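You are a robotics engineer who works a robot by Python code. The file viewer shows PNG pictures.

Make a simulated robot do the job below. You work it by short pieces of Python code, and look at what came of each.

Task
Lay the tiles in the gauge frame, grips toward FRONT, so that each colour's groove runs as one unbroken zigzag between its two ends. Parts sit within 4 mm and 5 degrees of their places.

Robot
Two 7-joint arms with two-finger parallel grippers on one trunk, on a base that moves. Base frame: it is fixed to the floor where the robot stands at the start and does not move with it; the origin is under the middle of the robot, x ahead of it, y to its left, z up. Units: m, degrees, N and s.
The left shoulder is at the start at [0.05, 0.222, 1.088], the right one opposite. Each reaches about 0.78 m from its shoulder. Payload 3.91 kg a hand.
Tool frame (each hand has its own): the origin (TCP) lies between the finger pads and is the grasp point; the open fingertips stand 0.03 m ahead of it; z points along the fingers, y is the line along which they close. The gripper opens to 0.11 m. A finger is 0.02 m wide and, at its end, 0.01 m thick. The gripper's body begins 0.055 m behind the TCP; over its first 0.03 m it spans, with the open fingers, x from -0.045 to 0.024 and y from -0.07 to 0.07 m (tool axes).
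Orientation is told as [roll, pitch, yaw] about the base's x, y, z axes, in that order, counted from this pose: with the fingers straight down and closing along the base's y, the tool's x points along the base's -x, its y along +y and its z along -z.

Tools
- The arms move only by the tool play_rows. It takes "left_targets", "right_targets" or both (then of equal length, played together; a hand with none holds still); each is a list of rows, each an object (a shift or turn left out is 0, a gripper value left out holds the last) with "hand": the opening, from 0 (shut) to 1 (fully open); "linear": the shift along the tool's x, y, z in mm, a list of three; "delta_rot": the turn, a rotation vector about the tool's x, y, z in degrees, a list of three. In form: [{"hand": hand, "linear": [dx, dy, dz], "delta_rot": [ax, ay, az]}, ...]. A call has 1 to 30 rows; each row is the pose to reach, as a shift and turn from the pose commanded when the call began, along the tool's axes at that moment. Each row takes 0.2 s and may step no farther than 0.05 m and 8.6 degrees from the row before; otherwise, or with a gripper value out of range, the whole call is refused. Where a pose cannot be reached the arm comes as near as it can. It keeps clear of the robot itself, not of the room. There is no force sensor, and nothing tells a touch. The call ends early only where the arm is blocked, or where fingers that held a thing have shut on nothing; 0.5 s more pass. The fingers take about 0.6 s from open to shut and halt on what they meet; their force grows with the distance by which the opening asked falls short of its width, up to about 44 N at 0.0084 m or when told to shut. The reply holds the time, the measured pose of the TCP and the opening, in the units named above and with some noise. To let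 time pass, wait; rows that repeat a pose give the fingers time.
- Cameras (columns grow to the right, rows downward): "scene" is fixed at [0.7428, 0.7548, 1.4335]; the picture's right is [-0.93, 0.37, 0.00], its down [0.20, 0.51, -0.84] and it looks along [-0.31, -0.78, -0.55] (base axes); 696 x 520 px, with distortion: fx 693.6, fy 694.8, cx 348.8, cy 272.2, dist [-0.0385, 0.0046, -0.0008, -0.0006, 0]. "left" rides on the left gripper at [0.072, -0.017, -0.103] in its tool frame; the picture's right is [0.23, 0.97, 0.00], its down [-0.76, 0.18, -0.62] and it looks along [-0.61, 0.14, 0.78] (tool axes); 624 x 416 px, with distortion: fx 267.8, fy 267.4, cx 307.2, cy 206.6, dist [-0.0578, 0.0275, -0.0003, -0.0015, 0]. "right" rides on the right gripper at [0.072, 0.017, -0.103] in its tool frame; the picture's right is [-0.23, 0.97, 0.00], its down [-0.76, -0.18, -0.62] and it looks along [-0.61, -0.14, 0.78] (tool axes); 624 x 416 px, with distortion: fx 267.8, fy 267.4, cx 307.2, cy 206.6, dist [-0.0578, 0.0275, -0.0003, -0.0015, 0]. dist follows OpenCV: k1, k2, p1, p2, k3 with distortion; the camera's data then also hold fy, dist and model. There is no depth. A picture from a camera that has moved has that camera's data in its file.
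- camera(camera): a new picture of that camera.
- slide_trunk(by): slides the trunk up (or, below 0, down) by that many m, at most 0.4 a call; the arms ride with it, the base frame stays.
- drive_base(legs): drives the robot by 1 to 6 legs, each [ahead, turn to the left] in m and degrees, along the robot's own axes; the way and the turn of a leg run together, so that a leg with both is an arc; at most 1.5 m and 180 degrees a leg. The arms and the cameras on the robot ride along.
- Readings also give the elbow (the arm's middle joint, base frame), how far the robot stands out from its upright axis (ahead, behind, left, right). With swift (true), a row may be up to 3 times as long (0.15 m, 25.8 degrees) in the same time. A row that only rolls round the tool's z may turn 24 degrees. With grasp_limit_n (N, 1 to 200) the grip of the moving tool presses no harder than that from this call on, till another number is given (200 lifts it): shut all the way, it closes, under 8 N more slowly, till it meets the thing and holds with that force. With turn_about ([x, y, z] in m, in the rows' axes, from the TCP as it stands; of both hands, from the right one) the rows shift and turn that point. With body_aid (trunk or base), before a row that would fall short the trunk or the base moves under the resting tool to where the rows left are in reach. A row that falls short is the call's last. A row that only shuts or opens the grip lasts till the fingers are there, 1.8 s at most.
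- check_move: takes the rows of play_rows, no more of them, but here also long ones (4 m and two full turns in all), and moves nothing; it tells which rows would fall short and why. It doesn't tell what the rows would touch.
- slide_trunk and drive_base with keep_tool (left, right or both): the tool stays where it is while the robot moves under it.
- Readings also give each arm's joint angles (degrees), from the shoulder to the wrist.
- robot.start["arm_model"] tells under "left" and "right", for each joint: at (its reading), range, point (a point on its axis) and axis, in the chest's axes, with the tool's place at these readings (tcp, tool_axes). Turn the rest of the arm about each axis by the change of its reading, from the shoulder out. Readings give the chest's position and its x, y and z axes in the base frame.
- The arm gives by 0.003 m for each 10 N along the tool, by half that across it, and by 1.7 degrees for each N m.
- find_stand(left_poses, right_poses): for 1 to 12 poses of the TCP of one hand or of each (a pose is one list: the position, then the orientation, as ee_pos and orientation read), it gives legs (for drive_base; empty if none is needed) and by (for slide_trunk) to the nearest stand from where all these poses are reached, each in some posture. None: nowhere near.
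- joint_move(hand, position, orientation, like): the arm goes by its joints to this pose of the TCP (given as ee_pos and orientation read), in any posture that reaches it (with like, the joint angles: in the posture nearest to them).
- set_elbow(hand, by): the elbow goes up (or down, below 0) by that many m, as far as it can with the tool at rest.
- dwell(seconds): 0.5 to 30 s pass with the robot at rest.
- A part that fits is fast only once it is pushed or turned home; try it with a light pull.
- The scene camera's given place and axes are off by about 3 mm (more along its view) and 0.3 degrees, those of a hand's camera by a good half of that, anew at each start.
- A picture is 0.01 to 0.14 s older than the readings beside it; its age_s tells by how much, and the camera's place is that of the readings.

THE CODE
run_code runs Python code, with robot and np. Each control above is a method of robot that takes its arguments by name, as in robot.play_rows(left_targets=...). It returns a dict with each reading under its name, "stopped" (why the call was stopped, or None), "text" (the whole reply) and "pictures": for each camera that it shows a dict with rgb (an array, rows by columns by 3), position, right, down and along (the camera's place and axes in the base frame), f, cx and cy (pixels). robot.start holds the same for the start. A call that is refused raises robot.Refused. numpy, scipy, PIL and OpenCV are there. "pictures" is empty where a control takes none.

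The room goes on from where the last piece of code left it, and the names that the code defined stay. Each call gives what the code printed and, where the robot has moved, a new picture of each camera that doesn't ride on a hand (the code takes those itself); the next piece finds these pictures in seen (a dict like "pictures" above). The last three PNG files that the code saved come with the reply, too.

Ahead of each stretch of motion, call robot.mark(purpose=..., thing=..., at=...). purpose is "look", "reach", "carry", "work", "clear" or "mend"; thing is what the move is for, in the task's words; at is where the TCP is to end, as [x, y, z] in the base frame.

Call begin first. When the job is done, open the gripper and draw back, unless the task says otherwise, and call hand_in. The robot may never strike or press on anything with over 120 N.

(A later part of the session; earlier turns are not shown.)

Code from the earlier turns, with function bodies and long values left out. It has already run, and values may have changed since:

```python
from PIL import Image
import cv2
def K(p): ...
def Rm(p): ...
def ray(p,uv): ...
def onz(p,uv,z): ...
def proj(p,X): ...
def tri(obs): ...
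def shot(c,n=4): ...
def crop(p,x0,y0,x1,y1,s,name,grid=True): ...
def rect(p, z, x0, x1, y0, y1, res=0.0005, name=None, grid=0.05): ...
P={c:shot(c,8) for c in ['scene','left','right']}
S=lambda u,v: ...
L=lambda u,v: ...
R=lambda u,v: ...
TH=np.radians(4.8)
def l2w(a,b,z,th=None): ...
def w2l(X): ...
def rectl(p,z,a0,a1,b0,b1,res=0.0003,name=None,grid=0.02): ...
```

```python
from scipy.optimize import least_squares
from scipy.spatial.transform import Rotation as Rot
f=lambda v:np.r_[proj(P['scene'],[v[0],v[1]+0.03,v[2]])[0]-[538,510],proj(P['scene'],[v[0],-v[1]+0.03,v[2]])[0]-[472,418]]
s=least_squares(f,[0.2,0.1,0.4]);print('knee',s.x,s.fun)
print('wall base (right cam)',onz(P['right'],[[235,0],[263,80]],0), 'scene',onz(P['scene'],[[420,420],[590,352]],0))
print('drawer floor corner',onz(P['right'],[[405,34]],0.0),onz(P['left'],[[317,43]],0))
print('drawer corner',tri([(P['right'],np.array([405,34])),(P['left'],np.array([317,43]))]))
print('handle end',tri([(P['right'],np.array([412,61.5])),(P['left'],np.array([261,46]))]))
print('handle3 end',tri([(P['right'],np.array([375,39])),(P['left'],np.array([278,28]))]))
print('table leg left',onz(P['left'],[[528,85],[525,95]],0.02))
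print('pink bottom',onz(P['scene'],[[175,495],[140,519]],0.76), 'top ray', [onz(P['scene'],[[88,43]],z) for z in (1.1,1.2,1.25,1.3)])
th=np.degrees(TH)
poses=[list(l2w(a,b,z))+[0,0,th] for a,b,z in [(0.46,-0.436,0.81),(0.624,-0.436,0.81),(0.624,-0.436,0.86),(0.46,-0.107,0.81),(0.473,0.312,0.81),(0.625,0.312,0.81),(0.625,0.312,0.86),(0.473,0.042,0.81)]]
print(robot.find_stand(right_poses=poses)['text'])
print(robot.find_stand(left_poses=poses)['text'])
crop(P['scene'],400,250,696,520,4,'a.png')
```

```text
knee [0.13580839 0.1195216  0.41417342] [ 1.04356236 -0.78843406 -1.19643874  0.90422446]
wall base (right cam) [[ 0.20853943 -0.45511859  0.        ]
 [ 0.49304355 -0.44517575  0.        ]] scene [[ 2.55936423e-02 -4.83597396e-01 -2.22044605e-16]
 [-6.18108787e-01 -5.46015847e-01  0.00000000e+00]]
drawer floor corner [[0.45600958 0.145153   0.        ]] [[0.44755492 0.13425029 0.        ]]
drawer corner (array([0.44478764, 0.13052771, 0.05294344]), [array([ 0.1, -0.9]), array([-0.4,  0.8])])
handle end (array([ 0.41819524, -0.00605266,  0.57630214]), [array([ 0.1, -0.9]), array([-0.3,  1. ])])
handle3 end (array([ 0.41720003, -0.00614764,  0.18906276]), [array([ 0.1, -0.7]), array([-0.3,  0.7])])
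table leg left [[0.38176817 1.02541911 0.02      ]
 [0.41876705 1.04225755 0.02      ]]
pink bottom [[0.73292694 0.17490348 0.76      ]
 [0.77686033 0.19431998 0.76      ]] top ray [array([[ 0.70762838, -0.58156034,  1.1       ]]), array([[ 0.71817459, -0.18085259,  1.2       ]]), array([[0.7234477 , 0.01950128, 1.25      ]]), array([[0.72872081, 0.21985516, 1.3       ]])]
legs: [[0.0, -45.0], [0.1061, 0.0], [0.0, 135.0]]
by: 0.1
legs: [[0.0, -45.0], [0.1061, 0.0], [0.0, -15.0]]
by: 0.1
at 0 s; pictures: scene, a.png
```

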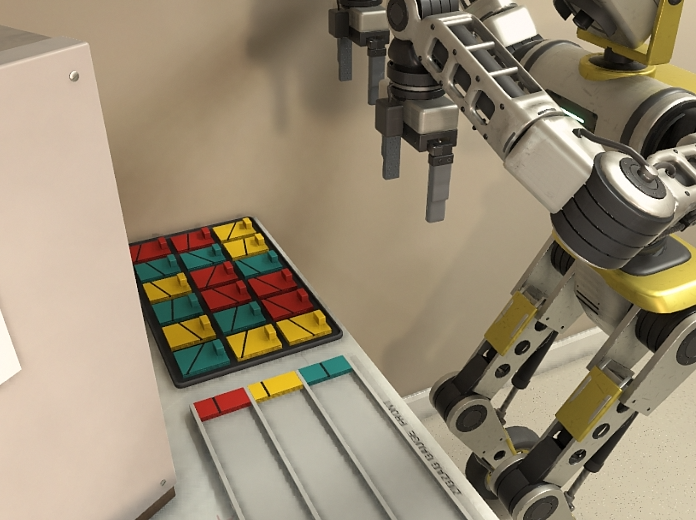

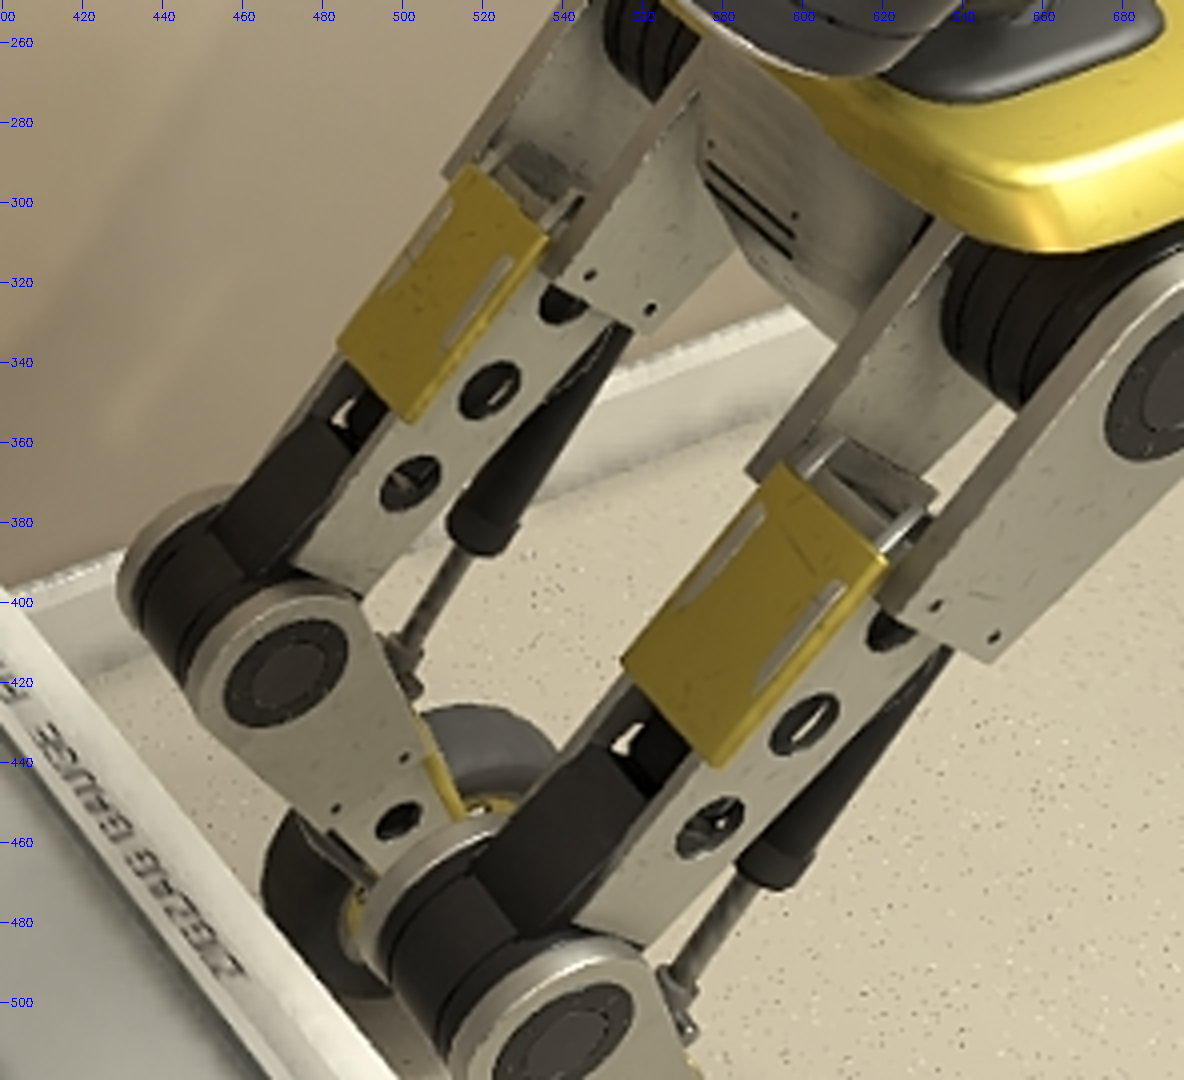

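```python
crop(P['right'],180,0,320,190,6,'a.png')
crop(P['left'],0,0,200,260,4,'b.png')
rectl(P['left'],0.76,0.35,0.85,-0.6,-0.3,0.0005,'c.png')
```

```text
at 0 s; pictures: a.png, b.png, c.png
```

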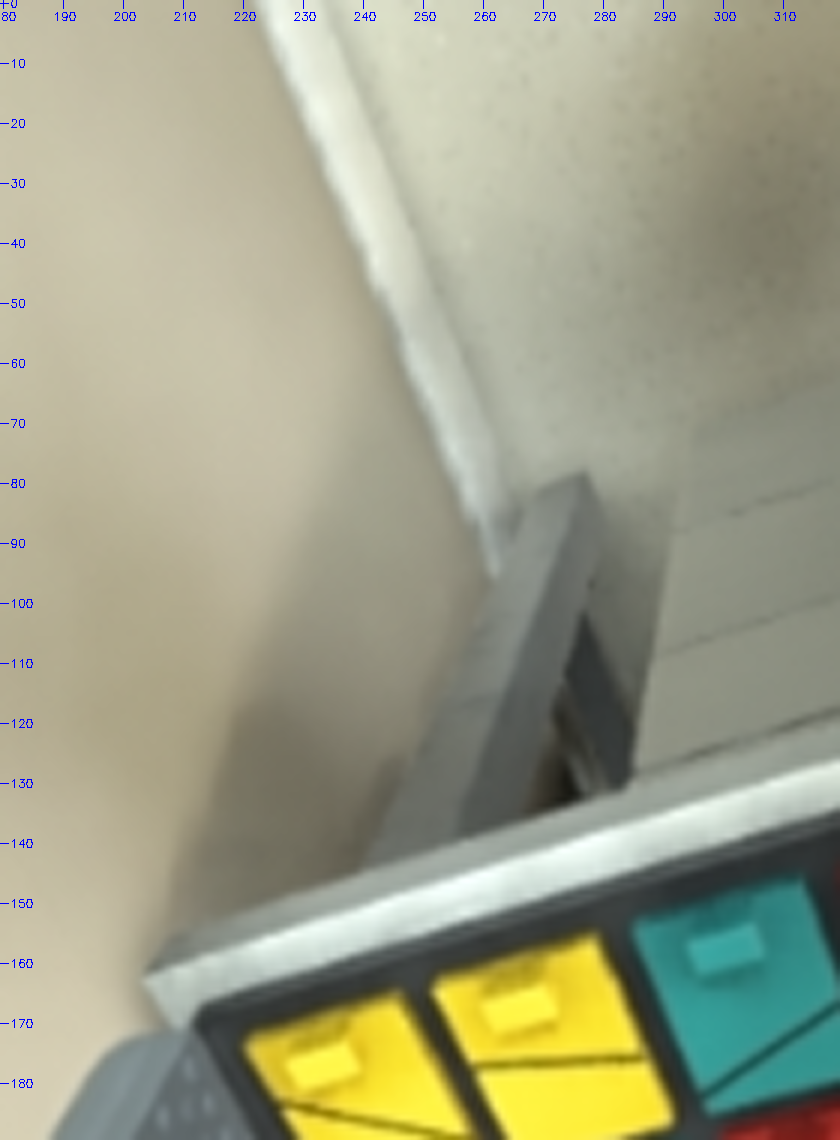

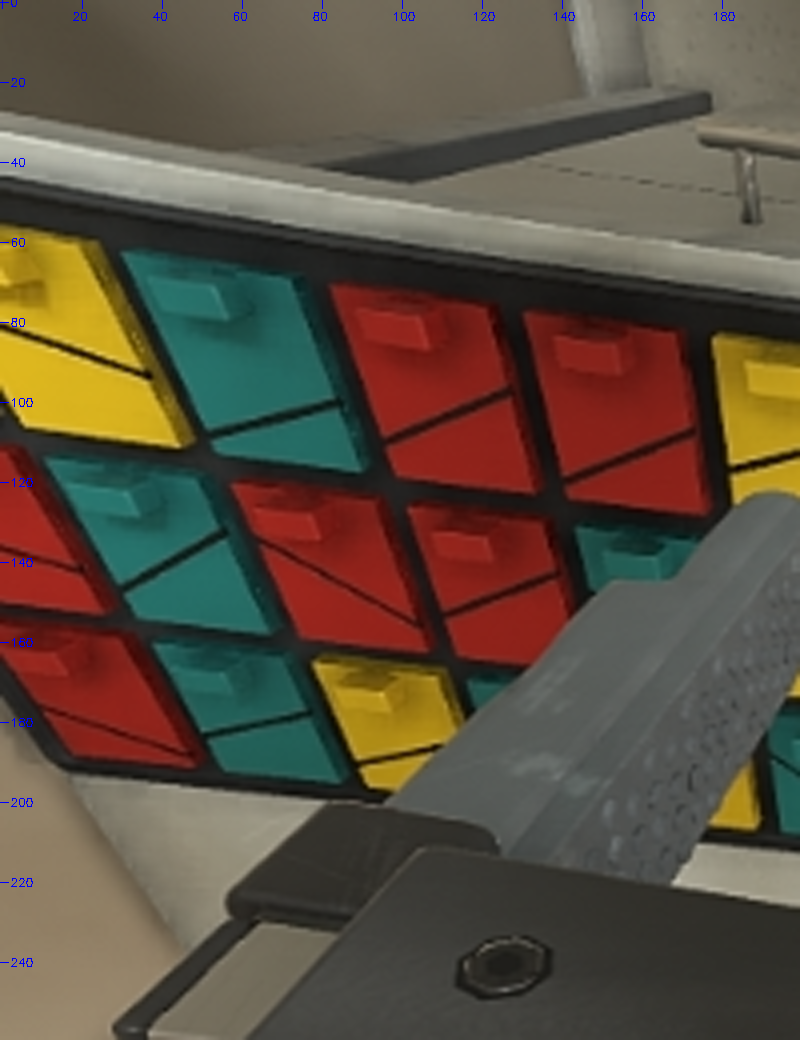

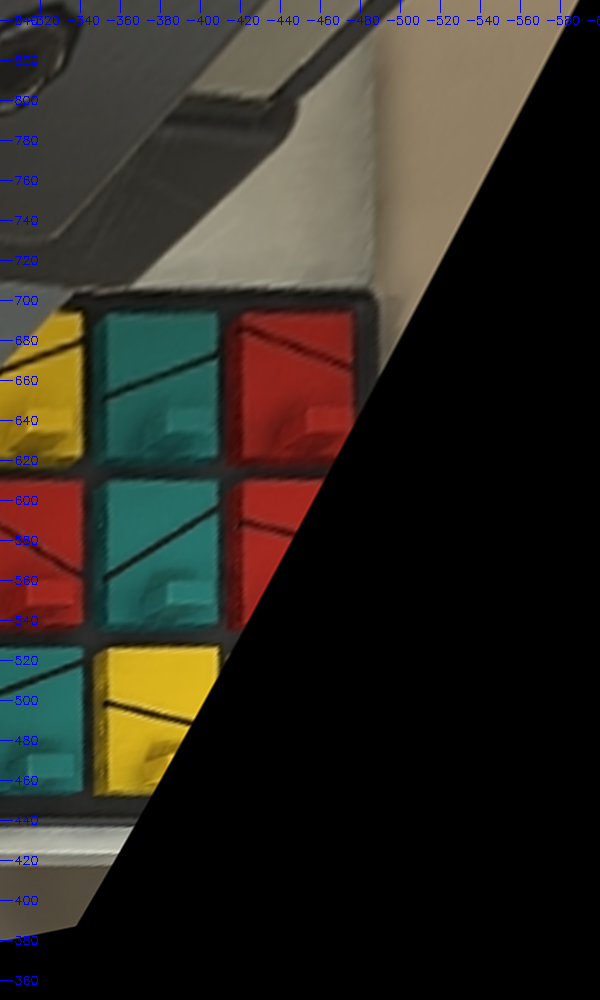

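```python
Rr=lambda u,v:[180+u/6-.5,v/6-.5]
Ll=lambda u,v:[u/4-.5,v/4-.5]
Ss=lambda u,v:[400+u/4-.5,250+v/4-.5]
np.set_printoptions(precision=4,suppress=True,linewidth=150)
print('bottom',w2l(onz(P['right'],[Rr(327,0),Rr(430,270),Rr(500,460)],0)),w2l(onz(P['left'],[Ll(641,0),Ll(649,80)],0)),w2l(onz(P['scene'],[Ss(85,680),Ss(600,478),Ss(770,410)],0)))
for z in (0.06,0.08,0.1,0.12):
    print(z,w2l(onz(P['right'],[Rr(257,0),Rr(372,280),Rr(470,520)],z))[:,1],w2l(onz(P['left'],[Ll(569,0),Ll(583,90)],z))[:,1],w2l(onz(P['scene'],[Ss(20,588),Ss(620,370),Ss(790,308)],z))[:,1])
# gripper body corners in the left camera, on tool plane z=-0.055
for z in (0.055,0.065,0.075,0.085):
    print(z,onz(P['left'],[[105,212],[48,276],[495,272],[540,336],[30,259]],1.0763+z)-[0.3961,0.0817,1.0763])
crop(P['scene'],310,0,480,230,5,'a.png')
```

```text
bottom [[ 0.1673 -0.4737  0.    ]
 [ 0.3176 -0.476   0.    ]
 [ 0.4398 -0.4794  0.    ]] [[ 0.4034 -0.4766  0.    ]
 [ 0.4628 -0.4808  0.    ]] [[-0.0179 -0.4848  0.    ]
 [-0.4902 -0.4876  0.    ]
 [-0.6674 -0.4894  0.    ]]
0.06 [-0.4995 -0.5003 -0.5014] [-0.5102 -0.5131] [-0.5334 -0.531  -0.53  ]
0.08 [-0.4947 -0.4955 -0.4965] [-0.5004 -0.5033] [-0.5156 -0.5132 -0.5122]
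0.1 [-0.4899 -0.4906 -0.4917] [-0.4906 -0.4934] [-0.4978 -0.4955 -0.4945]
0.12 [-0.485  -0.4858 -0.4868] [-0.4808 -0.4836] [-0.48   -0.4777 -0.4767]
0.055 [[-0.0245 -0.0539  0.055 ]
 [ 0.0063 -0.0766  0.055 ]
 [-0.0256  0.0513  0.055 ]
 [ 0.0056  0.0961  0.055 ]
 [-0.0012 -0.0785  0.055 ]]
0.065 [[-0.0348 -0.0461  0.065 ]
 [-0.0106 -0.064   0.065 ]
 [-0.0357  0.0371  0.065 ]
 [-0.0111  0.0724  0.065 ]
 [-0.0165 -0.0655  0.065 ]]
0.075 [[-0.0452 -0.0382  0.075 ]
 [-0.0274 -0.0514  0.075 ]
 [-0.0459  0.0228  0.075 ]
 [-0.0278  0.0488  0.075 ]
 [-0.0317 -0.0525  0.075 ]]
0.085 [[-0.0556 -0.0303  0.085 ]
 [-0.0442 -0.0387  0.085 ]
 [-0.056   0.0086  0.085 ]
 [-0.0445  0.0251  0.085 ]
 [-0.047  -0.0394  0.085 ]]
at 0 s; pictures: a.png
```

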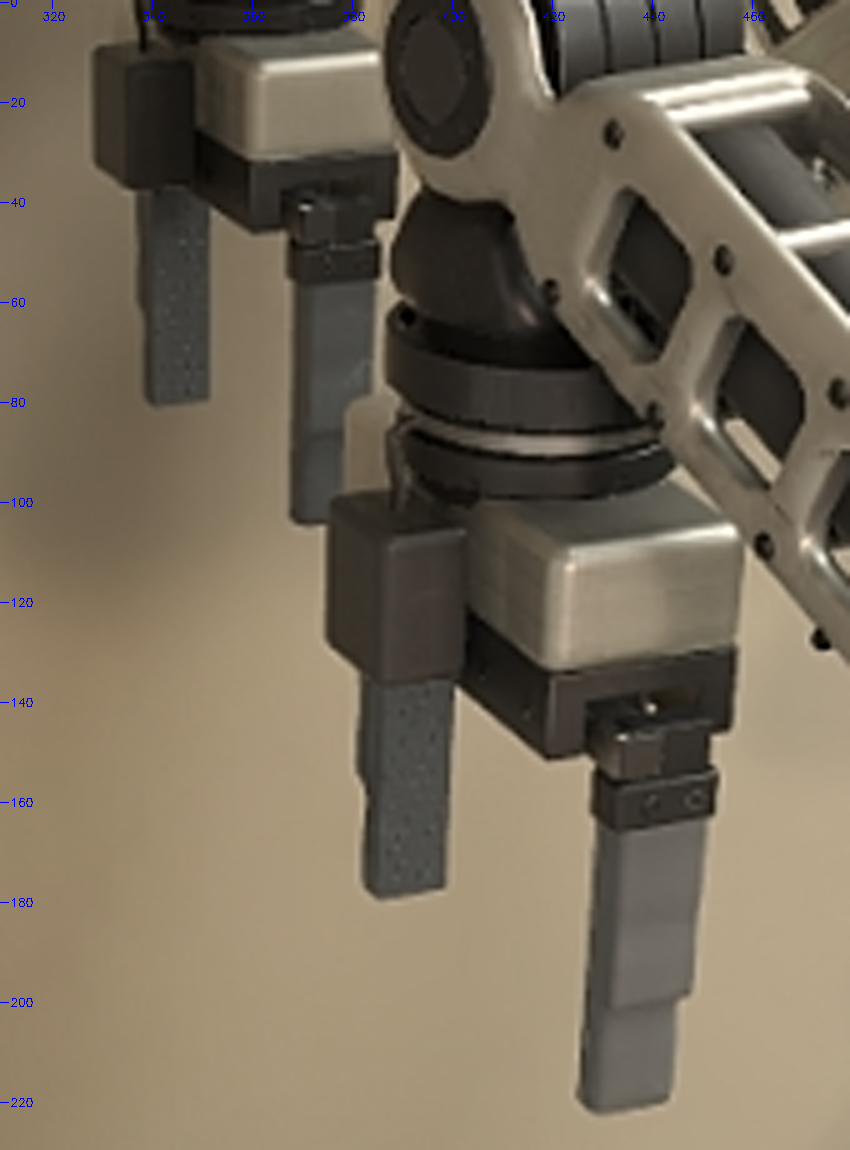

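```python
AM=robot.start['arm_model']
def fk(q,arm='right'):
    m=AM[arm];R=np.eye(3);t=np.zeros(3);pts=[]
    for i in range(7):
        p=np.array(m['point'][i]);a=np.array(m['axis'][i]);a=a/np.linalg.norm(a)
        pts.append(R@p+t)
        an=np.radians(q[i]-m['at'][i]);Kx=np.array([[0,-a[2],a[1]],[a[2],0,-a[0]],[-a[1],a[0],0]])
        Ri=np.eye(3)+np.sin(an)*Kx+(1-np.cos(an))*Kx@Kx
        t=R@(p-Ri@p)+t;R=R@Ri
    return R@np.array(m['tcp'])+t,R@np.array(m['tool_axes']).T,np.array(pts)
R0=np.diag([-1.,1,-1])
def ori2R(o): return Rot.from_euler('xyz',o,degrees=True).as_matrix()@R0
def R2ori(R): return Rot.from_matrix(R@R0.T).as_euler('xyz',degrees=True)
def Rz(d): return Rot.from_euler('z',d,degrees=True).as_matrix()
RG=np.array(AM['right']['range'])
def ik(pos,R,base,q0,w=0.002):
    Rb=Rz(base[3]);pc=Rb.T@(np.array(pos)-base[:3]);Rc=Rb.T@R
    mid=RG.mean(1);half=(RG[:,1]-RG[:,0])/2
    def f(q):
        p,Rq,_=fk(q)
        return np.r_[(p-pc)*10,Rot.from_matrix(Rq@Rc.T).as_rotvec()*3,w*((q-mid)/half)**3*5,w*(q-q0)/100]
    s=least_squares(f,np.clip(q0,RG[:,0]+.1,RG[:,1]-.1),bounds=(RG[:,0],RG[:,1]),max_nfev=60)
    return s.x,np.linalg.norm(s.fun[:6])/10,Rb@fk(s.x)[2][3]+base[:3]
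q0=np.array(AM['right']['at'])
keys=[(0.46,-0.107,0.86),(0.46,-0.42,0.81),(0.624,-0.42,0.81),(0.624,-0.107,0.81),(0.473,0.042,0.81),(0.473,0.312,0.81),(0.625,0.312,0.81)]
import time
for base in ([0.0,0.0,1.088,70],[0.10,0.06,1.088,50],[0.12,0.1,1.088,40],[0.09,0.06,1.15,60]):
    print(base,'shoulder',Rz(base[3])@[0.05,-0.222,0]+base[:3]);q=q0.copy();t=time.time()
    q[6]=0
    for k in keys:
        q,e,el=ik(l2w(*k),ori2R([0,0,-85.2]),np.array(base),q)
        print('  ',k,np.round(q),round(e,4),np.round(w2l(el),3))
    print(time.time()-t)
```

```text
[0.0, 0.0, 1.088, 70] shoulder [ 0.2257 -0.0289  1.088 ]
   (0.46, -0.107, 0.86) [ 23. 144. -83. 138. -73.  28. -38.] 0.0 [ 0.359 -0.206  1.302]
   (0.46, -0.42, 0.81) [  48.  140. -137.   88.  -19.   35. -134.] 0.0 [ 0.334 -0.289  1.224]
   (0.624, -0.42, 0.81) [  81.  126. -122.   46.  -58.   67. -113.] 0.0 [ 0.382 -0.299  1.102]
   (0.624, -0.107, 0.81) [ 33. 118. -81.  98. -65.  46. -53.] 0.0 [ 0.442 -0.22   1.194]
   (0.473, 0.042, 0.81) [ 23. 110. -57. 131. -97.  54.   4.] 0.0 [ 0.471 -0.19   1.172]
   (0.473, 0.312, 0.81) [  73.   53.  -83.   89. -100.   84.   11.] 0.0 [0.506 0.027 1.035]
   (0.625, 0.312, 0.81) [ 80.  48. -91.  50. -90.  80. -22.] 0.0 [0.499 0.057 1.052]
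0.4409615993499756
[0.1, 0.06, 1.088, 50] shoulder [ 0.3022 -0.0444  1.088 ]
   (0.46, -0.107, 0.86) [ -66.   47.   64.  144. -101.  100.  -30.] 0.0409 [ 0.342 -0.352  1.002]
   (0.46, -0.42, 0.81) [ -59.   16.   89.  103. -118.  103. -109.] 0.0 [ 0.199 -0.311  0.942]
   (0.624, -0.42, 0.81) [ -51.   45.   79.   76. -121.  100. -104.] 0.0 [ 0.351 -0.334  0.961]
   (0.624, -0.107, 0.81) [ -43.   60.   43.  117. -111.   96.  -40.] 0.0 [ 0.425 -0.315  0.977]
   (0.473, 0.042, 0.81) [ -46.  119.   14.  143. -107.   53.   29.] 0.0 [ 0.565 -0.164  1.179]
   (0.473, 0.312, 0.81) [-66. 147.  49. 110. -79.  52.  23.] 0.0787 [ 0.573 -0.004  1.181]
   (0.625, 0.312, 0.81) [-66. 147.  41.  89. -66.  51.  -5.] 0.0698 [ 0.574 -0.005  1.179]
0.24435973167419434
[0.12, 0.1, 1.088, 40] shoulder [ 0.301  -0.0379  1.088 ]
   (0.46, -0.107, 0.86) [ 14. 130. -53. 144. -84.  40. -30.] 0.0392 [ 0.409 -0.275  1.266]
   (0.46, -0.42, 0.81) [  36.  133. -111.  101.  -40.   31. -124.] 0.0 [ 0.333 -0.318  1.238]
   (0.624, -0.42, 0.81) [  32.  114.  -89.   74.  -45.   50. -111.] 0.0 [ 0.415 -0.323  1.174]
   (0.624, -0.107, 0.81) [ 11. 104. -40. 117. -90.  59. -34.] 0.0 [ 0.468 -0.3    1.148]
   (0.473, 0.042, 0.81) [  53.   73.  -75.  143. -113.   86.   15.] 0.0 [ 0.53  -0.24   1.028]
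   (0.473, 0.312, 0.81) [  86.   17. -102.   95.  -95.   78.   25.] 0.0 [0.572 0.049 1.064]
   (0.625, 0.312, 0.81) [ 85.  20. -99.  69. -91.  78.  -6.] 0.0 [0.578 0.033 1.058]
0.35062098503112793
[0.09, 0.06, 1.15, 60] shoulder [ 0.3073 -0.0077  1.15  ]
   (0.46, -0.107, 0.86) [  45.  131. -106.  144. -116.   38.  -15.] 0.0186 [ 0.424 -0.278  1.275]
   (0.46, -0.42, 0.81) [  60.  140. -142.   90.  -36.   28. -131.] 0.0 [ 0.355 -0.312  1.246]
   (0.624, -0.42, 0.81) [  85.  129. -127.   62.  -65.   56. -111.] 0.0 [ 0.402 -0.316  1.152]
   (0.624, -0.107, 0.81) [ 52. 113. -99. 112. -93.  44. -35.] 0.0 [ 0.493 -0.259  1.207]
   (0.473, 0.042, 0.81) [  19.   92.  -63.  140. -126.   62.   23.] 0.0 [ 0.557 -0.194  1.144]
   (0.473, 0.312, 0.81) [  72.   40.  -95.   99. -106.   76.   27.] 0.0 [0.581 0.055 1.075]
   (0.625, 0.312, 0.81) [ 74.  44. -92.  73. -98.  74.  -4.] 0.0 [0.588 0.038 1.084]
0.386016845703125
at 0 s; pictures: none, as the robot has not moved
```

```python
def Rtool(tilt=0,yaw=0.0):
    # tool x = local +b, closing along local a; tilt>0 leans the wrist to +b
    return Rz(np.degrees(TH)+yaw)@Rot.from_euler('x',-tilt,degrees=True).as_matrix()@ori2R([0,0,-90])
print(Rtool(12))
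def ikm(pos,R,base,q0):
    q,e,el=ik(pos,R,base,q0)
    for i in range(3): q,e,el=ik(pos,R,base,q)
    return q,e,el
keys=[(0.46,-0.107,0.85,0),(0.46,-0.238,0.85,0),(0.46,-0.436,0.81,12),(0.624,-0.436,0.81,12),(0.624,-0.107,0.81,0),(0.473,-0.04,0.85,0),(0.473,0.042,0.81,0),(0.473,0.312,0.81,0),(0.625,0.312,0.81,0)]
for h,z in((45,1.088),(55,1.088),(65,1.088),(55,1.15)):
    b=np.array([0.24,-0.03,z])-Rz(h)@[0.05,-0.222,0];base=np.r_[b,h]
    print(base);q=np.array([20,120,-60,120,-70,50,-40.])
    for k in keys:
        q,e,el=ikm(l2w(*k[:3]),Rtool(k[3]),base,q)
        print('  ',k,np.round(q),round(e,4),np.round(w2l(el),3), round(np.min(np.minimum(q-RG[:,0],RG[:,1]-q))))
```

```text
[[-0.0818  0.9965  0.0174]
 [ 0.9747  0.0837 -0.2072]
 [-0.2079 -0.     -0.9781]]
[ 0.0477  0.0916  1.088  45.    ]
   (0.46, -0.107, 0.85, 0) [ 45. 123. -74. 141. -93.  58. -28.] 0.0 [ 0.33  -0.313  1.195] 3
   (0.46, -0.238, 0.85, 0) [ 37. 139. -88. 127. -74.  40. -68.] 0.0 [ 0.278 -0.292  1.257] 8
   (0.46, -0.436, 0.81, 12) [  22.  127. -106.   96.  -42.   23. -112.] 0.0 [ 0.347 -0.284  1.236] 20
   (0.624, -0.436, 0.81, 12) [  18.  107.  -81.   60.  -48.   49. -106.] 0.0 [ 0.411 -0.283  1.154] 40
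   (0.624, -0.107, 0.81, 0) [  5. 104. -35. 102. -81.  59. -46.] 0.0 [ 0.434 -0.266  1.148] 42
   (0.473, -0.04, 0.85, 0) [ 24. 111. -47. 139. -93.  61. -12.] 0.0 [ 0.4   -0.282  1.179] 5
   (0.473, 0.042, 0.81, 0) [  54.   82.  -73.  133. -107.   79.    2.] 0.0 [ 0.464 -0.241  1.058] 11
   (0.473, 0.312, 0.81, 0) [  86.   27. -101.   90.  -94.   77.   14.] 0.0 [0.522 0.035 1.064] 38
   (0.625, 0.312, 0.81, 0) [ 83.  24. -96.  55. -90.  79. -19.] 0.0 [0.516 0.05  1.053] 36
[ 0.0295  0.0564  1.088  55.    ]
   (0.46, -0.107, 0.85, 0) [ 48. 131. -82. 141. -92.  54. -27.] 0.0 [ 0.335 -0.304  1.21 ] 3
   (0.46, -0.238, 0.85, 0) [ 15. 143. -93. 127. -41.  20. -93.] 0.0 [ 0.35  -0.219  1.306] 4
   (0.46, -0.436, 0.81, 12) [  29.  130. -120.   96.  -33.   21. -119.] 0.0 [ 0.36  -0.276  1.238] 17
   (0.624, -0.436, 0.81, 12) [  20.  110. -101.   60.  -27.   44. -116.] 0.0 [ 0.436 -0.258  1.166] 37
   (0.624, -0.107, 0.81, 0) [ 21. 110. -59. 102. -75.  52. -47.] 0.0 [ 0.442 -0.249  1.173] 37
   (0.473, -0.04, 0.85, 0) [ 39. 117. -65. 139. -93.  59. -12.] 0.0 [ 0.402 -0.277  1.188] 5
   (0.473, 0.042, 0.81, 0) [  -5.   97.  -19.  133. -103.   68.    5.] 0.0 [ 0.478 -0.223  1.113] 11
   (0.473, 0.312, 0.81, 0) [ 84.  37. -99.  90. -95.  78.  14.] 0.0 [0.522 0.034 1.061] 37
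   (0.625, 0.312, 0.81, 0) [ 83.  34. -95.  55. -90.  79. -19.] 0.0 [0.516 0.05  1.053] 36
[ 0.0177  0.0185  1.088  65.    ]
   (0.46, -0.107, 0.85, 0) [ 43. 139. -87. 141. -89.  45. -27.] 0.0 [ 0.349 -0.279  1.244] 3
   (0.46, -0.238, 0.85, 0) [  13.  144. -104.  127.  -18.   16. -113.] 0.0 [ 0.373 -0.194  1.311] 3
   (0.46, -0.436, 0.81, 12) [  36.  134. -132.   96.  -28.   20. -123.] 0.0 [ 0.367 -0.272  1.239] 13
   (0.624, -0.436, 0.81, 12) [  64.  122. -120.   60.  -59.   53. -102.] 0.0 [ 0.396 -0.296  1.142] 25
   (0.624, -0.107, 0.81, 0) [ 27. 117. -74. 102. -68.  46. -50.] 0.0 [ 0.45  -0.229  1.196] 30
   (0.473, -0.04, 0.85, 0) [ 46. 125. -76. 139. -92.  57. -12.] 0.0 [ 0.404 -0.271  1.198] 5
   (0.473, 0.042, 0.81, 0) [ 13. 107. -45. 133. -99.  56.   8.] 0.0 [ 0.486 -0.196  1.163] 11
   (0.473, 0.312, 0.81, 0) [ 83.  47. -96.  90. -95.  79.  14.] 0.0 [0.522 0.034 1.059] 36
   (0.625, 0.312, 0.81, 0) [ 81.  44. -93.  55. -90.  79. -19.] 0.0 [0.516 0.05  1.053] 36
[ 0.0295  0.0564  1.15   55.    ]
   (0.46, -0.107, 0.85, 0) [  25.  121.  -80.  136. -106.   36.  -13.] 0.0 [ 0.404 -0.262  1.277] 8
   (0.46, -0.238, 0.85, 0) [ 10. 130. -94. 124. -49.   9. -84.] 0.0 [ 0.402 -0.229  1.323] 17
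   (0.46, -0.436, 0.81, 12) [  38.  121. -129.   91.  -37.   16. -114.] 0.0 [ 0.378 -0.292  1.252] 18
   (0.624, -0.436, 0.81, 12) [  -1.   99.  -94.   53.   -7.   39. -125.] 0.0 [ 0.464 -0.241  1.179] 47
   (0.624, -0.107, 0.81, 0) [  9. 103. -55.  97. -78.  44. -46.] 0.0 [ 0.464 -0.236  1.203] 44
   (0.473, -0.04, 0.85, 0) [  20.  111.  -62.  135. -106.   48.   -3.] 0.0 [ 0.442 -0.249  1.237] 9
   (0.473, 0.042, 0.81, 0) [  25.   86.  -58.  128. -114.   67.    6.] 0.0 [ 0.48  -0.22   1.121] 16
   (0.473, 0.312, 0.81, 0) [  75.   35.  -97.   85. -101.   74.   13.] 0.0 [0.514 0.039 1.083] 41
   (0.625, 0.312, 0.81, 0) [ 75.  30. -92.  48. -94.  74. -22.] 0.0 [0.504 0.062 1.079] 41
at 0 s; pictures: none, as the robot has not moved
```

```python
robot.mark(purpose='reach',thing='tiles in the tray',at=[0.396,0.195,1.106])
r=robot.drive_base(legs=[[0,56],[0.045,0]])
print(r['text'])
P1={c:shot(c,6) for c in ['left','right']}
for c in P1: crop(P1[c],0,0,624,416,2,c+'.png',False)
```

```text
clock: 3.6
left_ee_pos: [0.1812, 0.4112, 1.0743]
left_orientation: [0.0, 0.0, 55.8]
left_finger_gap: 0.1099
left_joint angles: [99.1, 25.0, -66.7, 98.4, -76.8, 115.2, -101.9]
left_elbow: [-0.0673, 0.4899, 1.1407]
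right_ee_pos: [0.3971, 0.1945, 1.1046]
right_orientation: [-0.1, 0.0, 55.7]
right_finger_gap: 0.1098
right_joint angles: [-13.5, 139.1, 37.6, 113.3, -40.7, 84.0, -136.6]
right_elbow: [0.4294, -0.0939, 1.311]
trunk travel left (down, up): [-0.33, 0.152]
robot x, y, heading: [0.0236, 0.0392, 56.3]
stands out: [0.44, 0.293, 0.398, 0.481]
chest position: [0.025, 0.0387, 1.0874]
chest axes: [[0.5614, 0.8275, -0.0003], [-0.8275, 0.5614, 0.0], [0.0002, 0.0003, 1.0]]
at 4 s; pictures: scene, left.png, right.png
```

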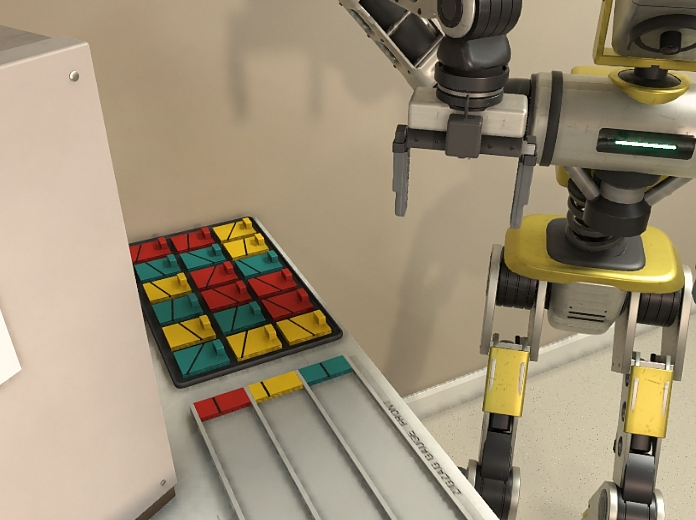

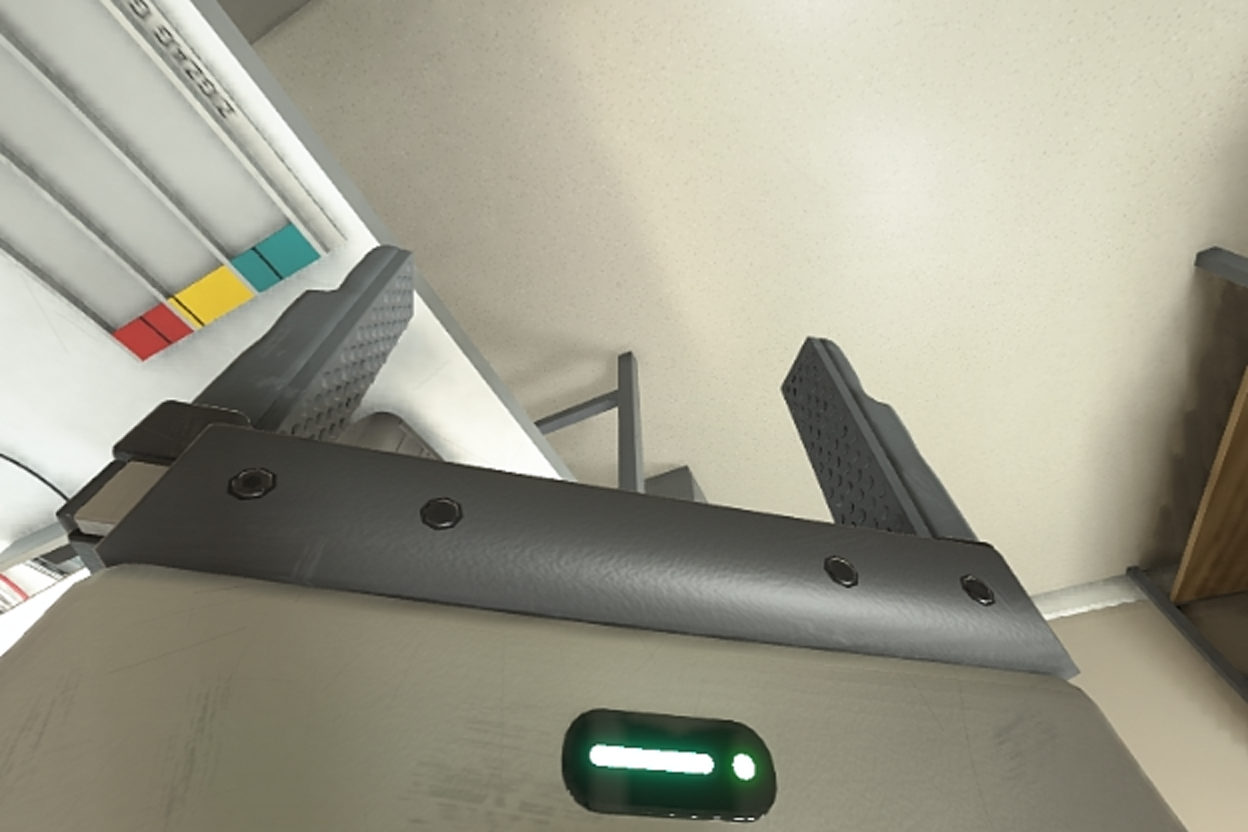

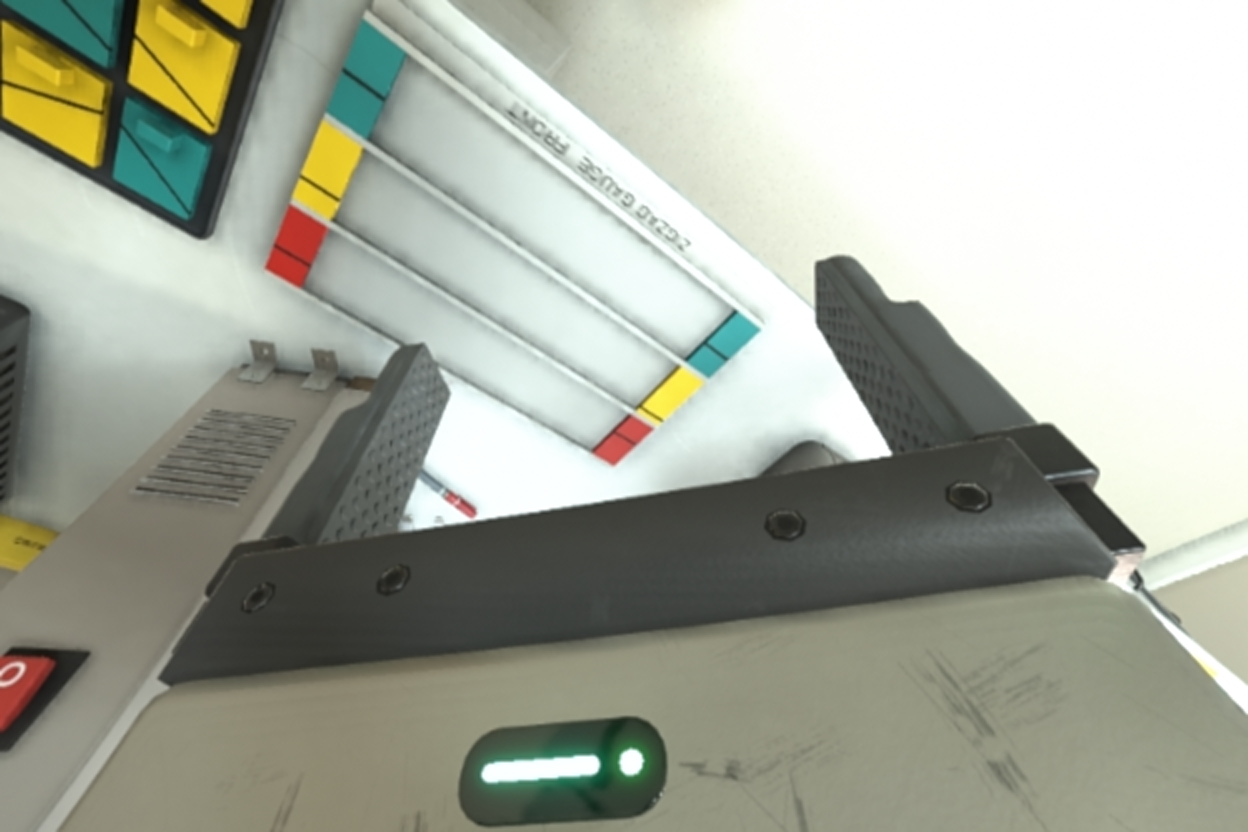

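```python
from scipy.spatial.transform import Slerp
def shot(c,n=4):
    ims=[];rs=[]
    for i in range(n):
        r=robot.camera(camera=c);p=r['pictures'][c];ims.append(p);rs.append(r)
    q=dict(p)
    q['rgb']=np.clip(np.mean([i['rgb'].astype(float) for i in ims],0)+.5,0,255).astype(np.uint8)
    for k in('position','right','down','along'): q[k]=np.mean([i[k] for i in ims],0)
    h='left' if c=='left' else 'right'
    q['cam']=c
    q['tcp']=np.mean([r[h+'_ee_pos'] for r in rs],0);q['ori']=np.mean([r[h+'_orientation'] for r in rs],0);q['gap']=np.mean([r[h+'_finger_gap'] for r in rs])
    q['sd']=np.r_[np.std([r[h+'_ee_pos'] for r in rs],0)*1000,np.std([r[h+'_orientation'] for r in rs],0),np.std([i['position'] for i in ims],0)*1000]
    q['r']={k:v for k,v in r.items() if k!='pictures'}
    return q
q=shot('right',12);print(q['tcp'],q['ori'],q['sd'],q['r']['clock'])
Rt=ori2R(q['ori']);print(Rt.T@(q['position']-q['tcp']),Rm(q)@Rt)
def smooth_path(pts,rad):
    pts=[np.array(p,float) for p in pts];out=[pts[0]]
    for i in range(1,len(pts)-1):
        A,B,C=pts[i-1],pts[i],pts[i+1];r_=rad[i-1] if np.ndim(rad) else rad
        r1,r2=r_ if np.ndim(r_) else (r_,r_)
        l1,l2=np.linalg.norm(B-A),np.linalg.norm(C-B)
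        p0=B+(A-B)/l1*min(r1,l1*(0.99 if i==1 else .5));p2=B+(C-B)/l2*min(r2,l2*(0.99 if i==len(pts)-2 else .5))
        for t in np.linspace(0,1,20): out.append((1-t)**2*p0+2*t*(1-t)*B+t*t*p2)
    out.append(pts[-1]);out=np.array(out)
    s=np.r_[0,np.cumsum(np.linalg.norm(np.diff(out,axis=0),axis=1))]
    return out,s
def profile(Ln,vmax=0.047,v0=0.008,v1=0.006,acc=0.012,nmin=1):
    for n in range(nmin,31):
        i=np.arange(n);v=np.minimum(vmax,np.minimum(v0+acc*i,v1+acc*(n-1-i)))
        if v.sum()>=Ln: break
    return np.cumsum(v)/v.sum()
def to_rows(p0,Rs,poses):
    rows=[]
    for p,R,h in poses:
        d={'linear':[float(x) for x in Rs.T@(p-p0)*1000],'delta_rot':[float(x) for x in Rot.from_matrix(Rs.T@R).as_rotvec(degrees=True)]}
        if h is not None: d['hand']=float(h)
        rows.append(d)
    return rows
def plan(p0,Rs,way,R1,hand=None,rad=0.05,rot=(0,1),hand_from=0,**kw):
    path,s=smooth_path([p0]+list(way),rad);sl=Slerp([0,1],Rot.from_matrix([Rs,R1]))
    ang=np.degrees(Rot.from_matrix(Rs.T@R1).magnitude());n=kw.pop('nmin',1)
    while True:
        u=profile(s[-1],nmin=n,**kw);w=np.clip((u-rot[0])/(rot[1]-rot[0]),0,1)
        if np.max(np.diff(np.r_[0,w]))*ang<8.3 or len(u)>=30: break
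        n=len(u)+1
    return [(np.array([np.interp(t*s[-1],s,path[:,k]) for k in range(3)]),sl(wi).as_matrix(),hand if t>=hand_from else None) for t,wi in zip(u,w)]
ps=plan(q['tcp'],Rt,[l2w(0.53,0.01,0.92)],Rtool(0),hand=0.28,hand_from=0.3,v0=0.02,v1=0.02)
rows=to_rows(q['tcp'],Rt,ps);print(len(rows))
print(robot.check_move(right_targets=rows)['text'])
tour=[(0.624,-0.238,0.84,0),(0.473,0.042,0.81,0),(0.46,-0.107,0.84,0),(0.46,-0.238,0.84,0),(0.46,-0.43,0.81,12),(0.624,-0.43,0.81,12),(0.625,0.312,0.81,0),(0.473,0.312,0.81,0)]
print(robot.check_move(right_targets=to_rows(q['tcp'],Rt,[ps[len(ps)//2],ps[-1]]+[(l2w(*k[:3]),Rtool(k[3]),None) for k in tour]))['text'])
rectl(P1['right'],0.774,0.42,0.71,-0.04,0.40,0.0003,'c.png')
```

```text
Traceback (most recent call last):
  File "code12", line 16, in <module>
    q=shot('right',12);print(q['tcp'],q['ori'],q['sd'],q['r']['clock'])
  File "code12", line 12, in shot
    q['tcp']=np.mean([r[h+'_ee_pos'] for r in rs],0);q['ori']=np.mean([r[h+'_orientation'] for r in rs],0);q['gap']=np.mean([r[h+'_finger_gap'] for r in rs])
                      ~^^^^^^^^^^^^^
KeyError: 'right_ee_pos'
at 4 s; pictures: none, as the robot has not moved
```

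```python
for i in range(4):
    r=robot.camera(camera='right');p=r['pictures']['right'];print(r.keys(),p['position'].tolist(),p['right'].tolist(),p['along'].tolist())
print(r['text'])
for i in range(3):
    r=robot.check_move(right_targets=[{'linear':[0,0,1]}]);print(r.keys(),r['text'])
```

```text
dict_keys(['stopped', 'text', 'taken', 'pictures']) [0.3425, 0.1446, 1.2091] [-0.6786, 0.7345, -0.0009] [0.4584, 0.4225, -0.7819]
dict_keys(['stopped', 'text', 'taken', 'pictures']) [0.3425, 0.1446, 1.2091] [-0.6786, 0.7345, -0.0009] [0.4584, 0.4225, -0.7819]
dict_keys(['stopped', 'text', 'taken', 'pictures']) [0.3425, 0.1446, 1.2091] [-0.6786, 0.7345, -0.0009] [0.4584, 0.4225, -0.7819]
dict_keys(['stopped', 'text', 'taken', 'pictures']) [0.3425, 0.1446, 1.2091] [-0.6786, 0.7345, -0.0009] [0.4584, 0.4225, -0.7819]
taken
dict_keys(['stopped', 'text', 'every row is in reach', 'pictures']) every row is in reach
dict_keys(['stopped', 'text', 'every row is in reach', 'pictures']) every row is in reach
dict_keys(['stopped', 'text', 'every row is in reach', 'pictures']) every row is in reach
at 4 s; pictures: scene
```

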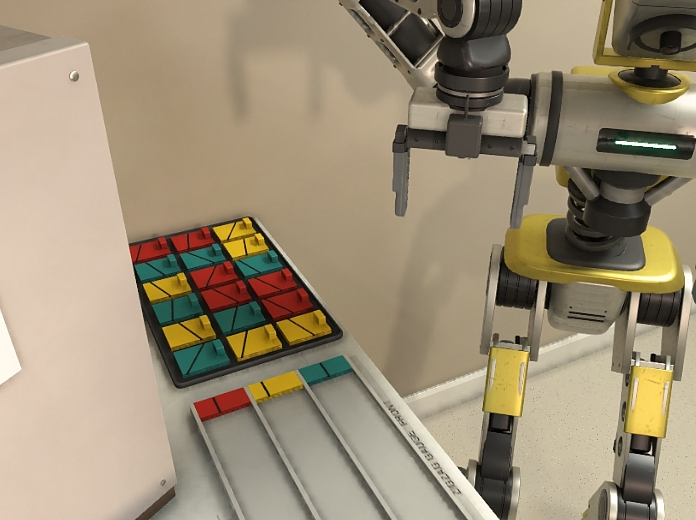

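```python
from scipy.spatial.transform import Slerp
print({k:v for k,v in P1['left'].items() if k!='rgb'})
CP=np.array([0.3971,0.1945,1.1055]);CR=ori2R([0,0,55.8]);GAP=0.11;LOG=[]
def shot(c,n=3):
    ims=[robot.camera(camera=c)['pictures'][c] for i in range(n)]
    q=dict(ims[-1])
    q['rgb']=np.clip(np.mean([i['rgb'].astype(float) for i in ims],0)+.5,0,255).astype(np.uint8)
    q['cam']=c;q['CP']=CP.copy();q['CR']=CR.copy();q['gap']=GAP if c=='right' else 0.11
    return q
for D in (P,P1):
    for c in D: D[c]['cam']=c;D[c]['gap']=0.11
def smooth_path(pts,rad):
    pts=[np.array(p,float) for p in pts];out=[pts[0]]
    for i in range(1,len(pts)-1):
        A,B,C=pts[i-1],pts[i],pts[i+1];r_=rad[i-1] if isinstance(rad,list) else rad
        r1,r2=r_ if isinstance(r_,tuple) else (r_,r_)
        l1,l2=np.linalg.norm(B-A),np.linalg.norm(C-B)
        p0=B+(A-B)/l1*min(r1,l1*(0.99 if i==1 else .5));p2=B+(C-B)/l2*min(r2,l2*(0.99 if i==len(pts)-2 else .5))
        for t in np.linspace(0,1,20): out.append((1-t)**2*p0+2*t*(1-t)*B+t*t*p2)
    out.append(pts[-1]);out=np.array(out)
    s=np.r_[0,np.cumsum(np.linalg.norm(np.diff(out,axis=0),axis=1))]
    return out,s
def profile(Ln,vmax=0.047,v0=0.008,v1=0.006,acc=0.012,nmin=1):
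    for n in range(nmin,31):
        i=np.arange(n);v=np.minimum(vmax,np.minimum(v0+acc*i,v1+acc*(n-1-i)))
        if v.sum()>=Ln: break
    return np.cumsum(v)/v.sum()
def to_rows(poses):
    rows=[]
    for p,R,h in poses:
        d={'linear':[float(x) for x in CR.T@(p-CP)*1000],'delta_rot':[float(x) for x in Rot.from_matrix(CR.T@R).as_rotvec(degrees=True)]}
        if h is not None: d['hand']=float(h)
        rows.append(d)
    return rows
def plan(way,R1,hand=None,rad=0.05,rot=(0,1),hand_from=0,**kw):
    path,s=smooth_path([CP]+list(way),rad);sl=Slerp([0,1],Rot.from_matrix([CR,R1]))
    ang=np.degrees(Rot.from_matrix(CR.T@R1).magnitude());n=kw.pop('nmin',1)
    while True:
        u=profile(s[-1],nmin=n,**kw);w=np.clip((u-rot[0])/(rot[1]-rot[0]),0,1)
        if np.max(np.diff(np.r_[0,w]))*ang<8.3 or len(u)>=30: break
        n=len(u)+1
    return [(np.array([np.interp(t*s[-1],s,path[:,k]) for k in range(3)]),sl(wi).as_matrix(),hand if t>=hand_from else None) for t,wi in zip(u,w)]
def play(poses,quiet=False,**kw):
    global CP,CR,GAP,LAST
    r=robot.play_rows(right_targets=to_rows(poses),**kw);LAST=r
    CP,CR=poses[-1][0].copy(),poses[-1][1].copy();GAP=r['right_finger_gap']
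    mp=np.array(r['right_ee_pos']);mR=ori2R(r['right_orientation'])
    er=Rot.from_matrix(mR@CR.T).as_rotvec(degrees=True)
    LOG.append((CP.copy(),CR.copy(),mp,mR,GAP))
    if not quiet: print('t',r['clock'],'cmd',np.round(w2l(CP)*1000,1),'err',np.round(w2l(mp-CP)*1000,1),np.round(er,2),'gap',GAP,'q',np.round(r['right_joint angles']).astype(int).tolist(),'elb',np.round(w2l(r['right_elbow']),2),'chest',r['chest position'][2])
    if r['stopped'] or np.linalg.norm(mp-CP)>0.008:
        print(r['text']);raise RuntimeError('stopped: %s'%r['stopped'])
    return r
ps=plan([l2w(0.53,0.01,0.92)],Rtool(0),hand=0.28,hand_from=0.3,v0=0.02,v1=0.02,acc=0.004)
print(len(ps),robot.check_move(right_targets=to_rows(ps))['text'])
tour=[(0.624,-0.238,0.84,0),(0.473,0.042,0.81,0),(0.46,-0.107,0.84,0),(0.46,-0.238,0.84,0),(0.46,-0.43,0.81,12),(0.624,-0.43,0.81,12),(0.625,0.312,0.81,0),(0.473,0.312,0.81,0)]
print(robot.check_move(right_targets=to_rows([ps[len(ps)//2],ps[-1]]+[(l2w(*k[:3]),Rtool(k[3]),None) for k in tour]))['text'])
rectl(P1['right'],0.774,0.42,0.71,-0.04,0.40,0.0003,'c.png')
```

```text
{'position': array([0.1527, 0.3419, 1.1795]), 'right': array([-0.9337,  0.3581,  0.0002]), 'down': array([0.2803, 0.7303, 0.623 ]), 'along': array([ 0.2229,  0.5817, -0.7822]), 'f': 267.8, 'cx': 307.2, 'cy': 206.6, 'fy': 267.4, 'dist': array([-0.0578,  0.0275, -0.0003, -0.0015,  0.    ]), 'model': 'radial', 'age_s': 0.126}
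22 every row is in reach
every row is in reach
at 4 s; pictures: scene, c.png
```

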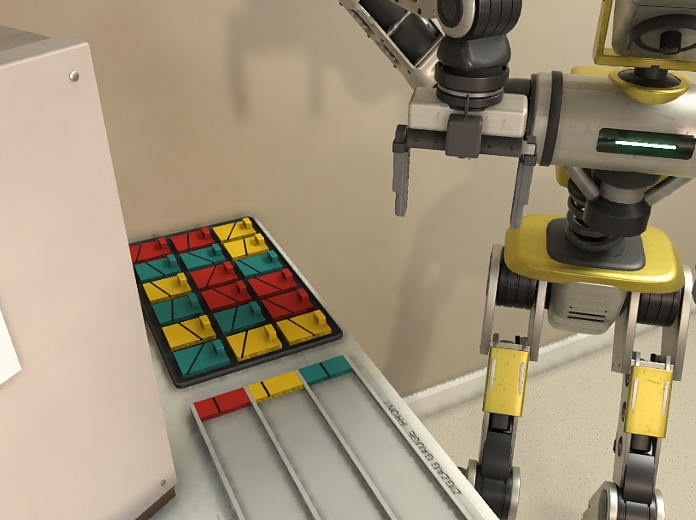

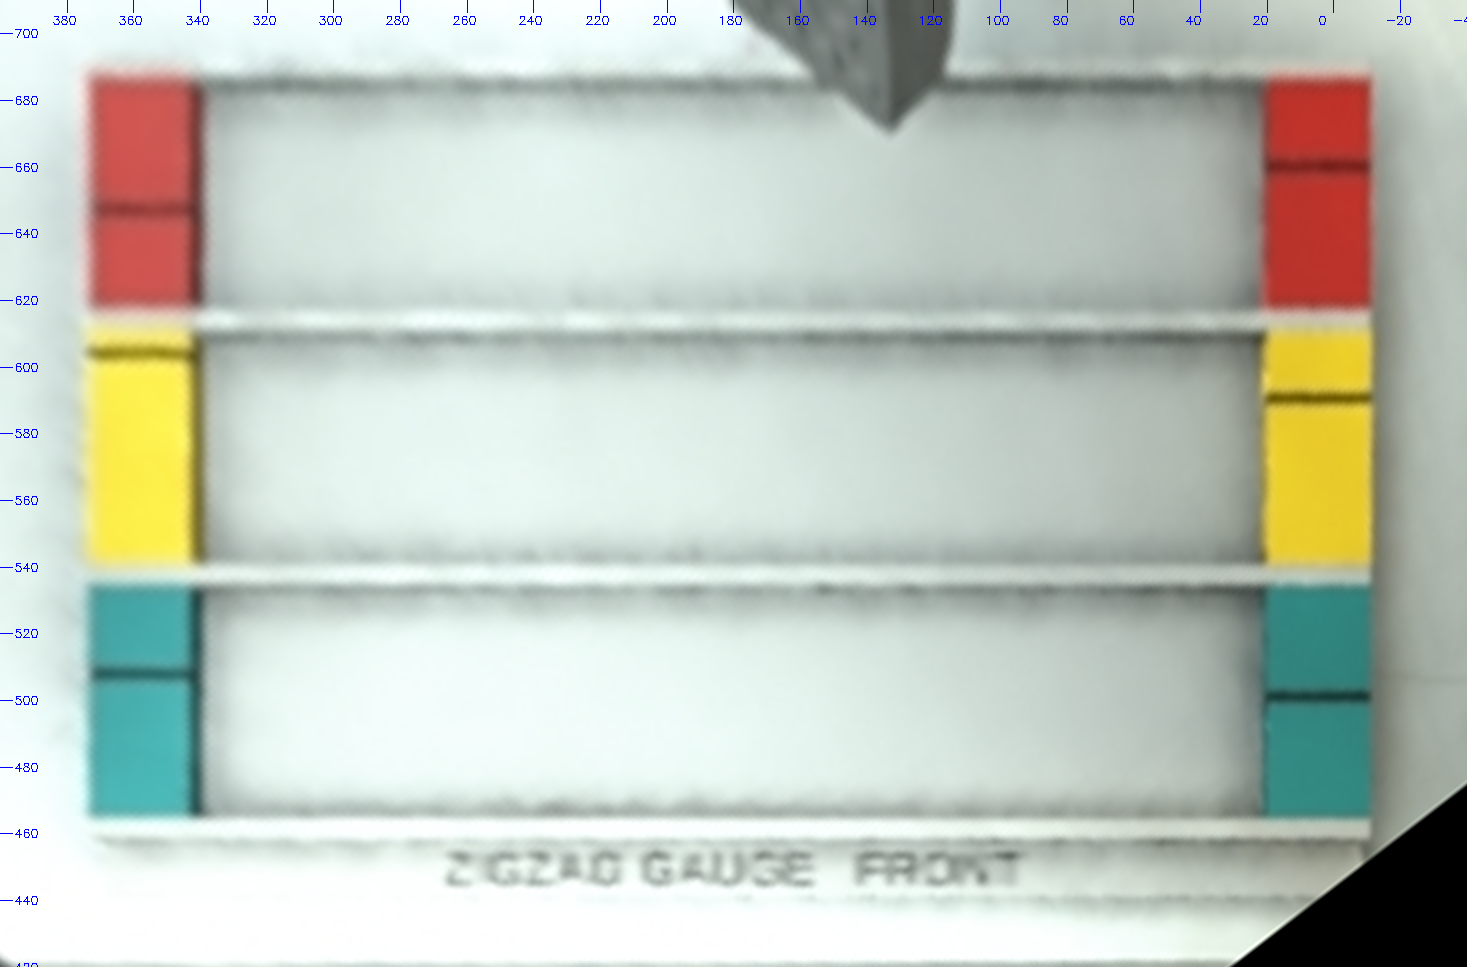

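```python
robot.mark(purpose='reach',thing='teal tile',at=[float(x) for x in l2w(0.624,-0.238,0.808)])
r=play(ps)
V2=shot('right');crop(V2,0,0,624,416,2,'a.png',False)
print(CR.T@(V2['position']-CP),Rm(V2)@CR)
rectl(V2,0.774,0.42,0.71,-0.2,0.1,0.00025,'c.png')
```

```text
t 8.4 cmd [530.  10. 920.] err [1.2 0.1 0.6] [ 0.11 -0.09 -0.  ] gap 0.0309 q [0, 133, -24, 124, -59, 50, -25] elb [ 0.42 -0.19  1.29] chest 1.0874
[ 0.0723  0.0174 -0.1044] [[-0.2243  0.9744 -0.0012]
 [-0.7632 -0.1765 -0.6216]
 [-0.606  -0.1384  0.7834]]
at 8 s; pictures: scene, a.png, c.png
```

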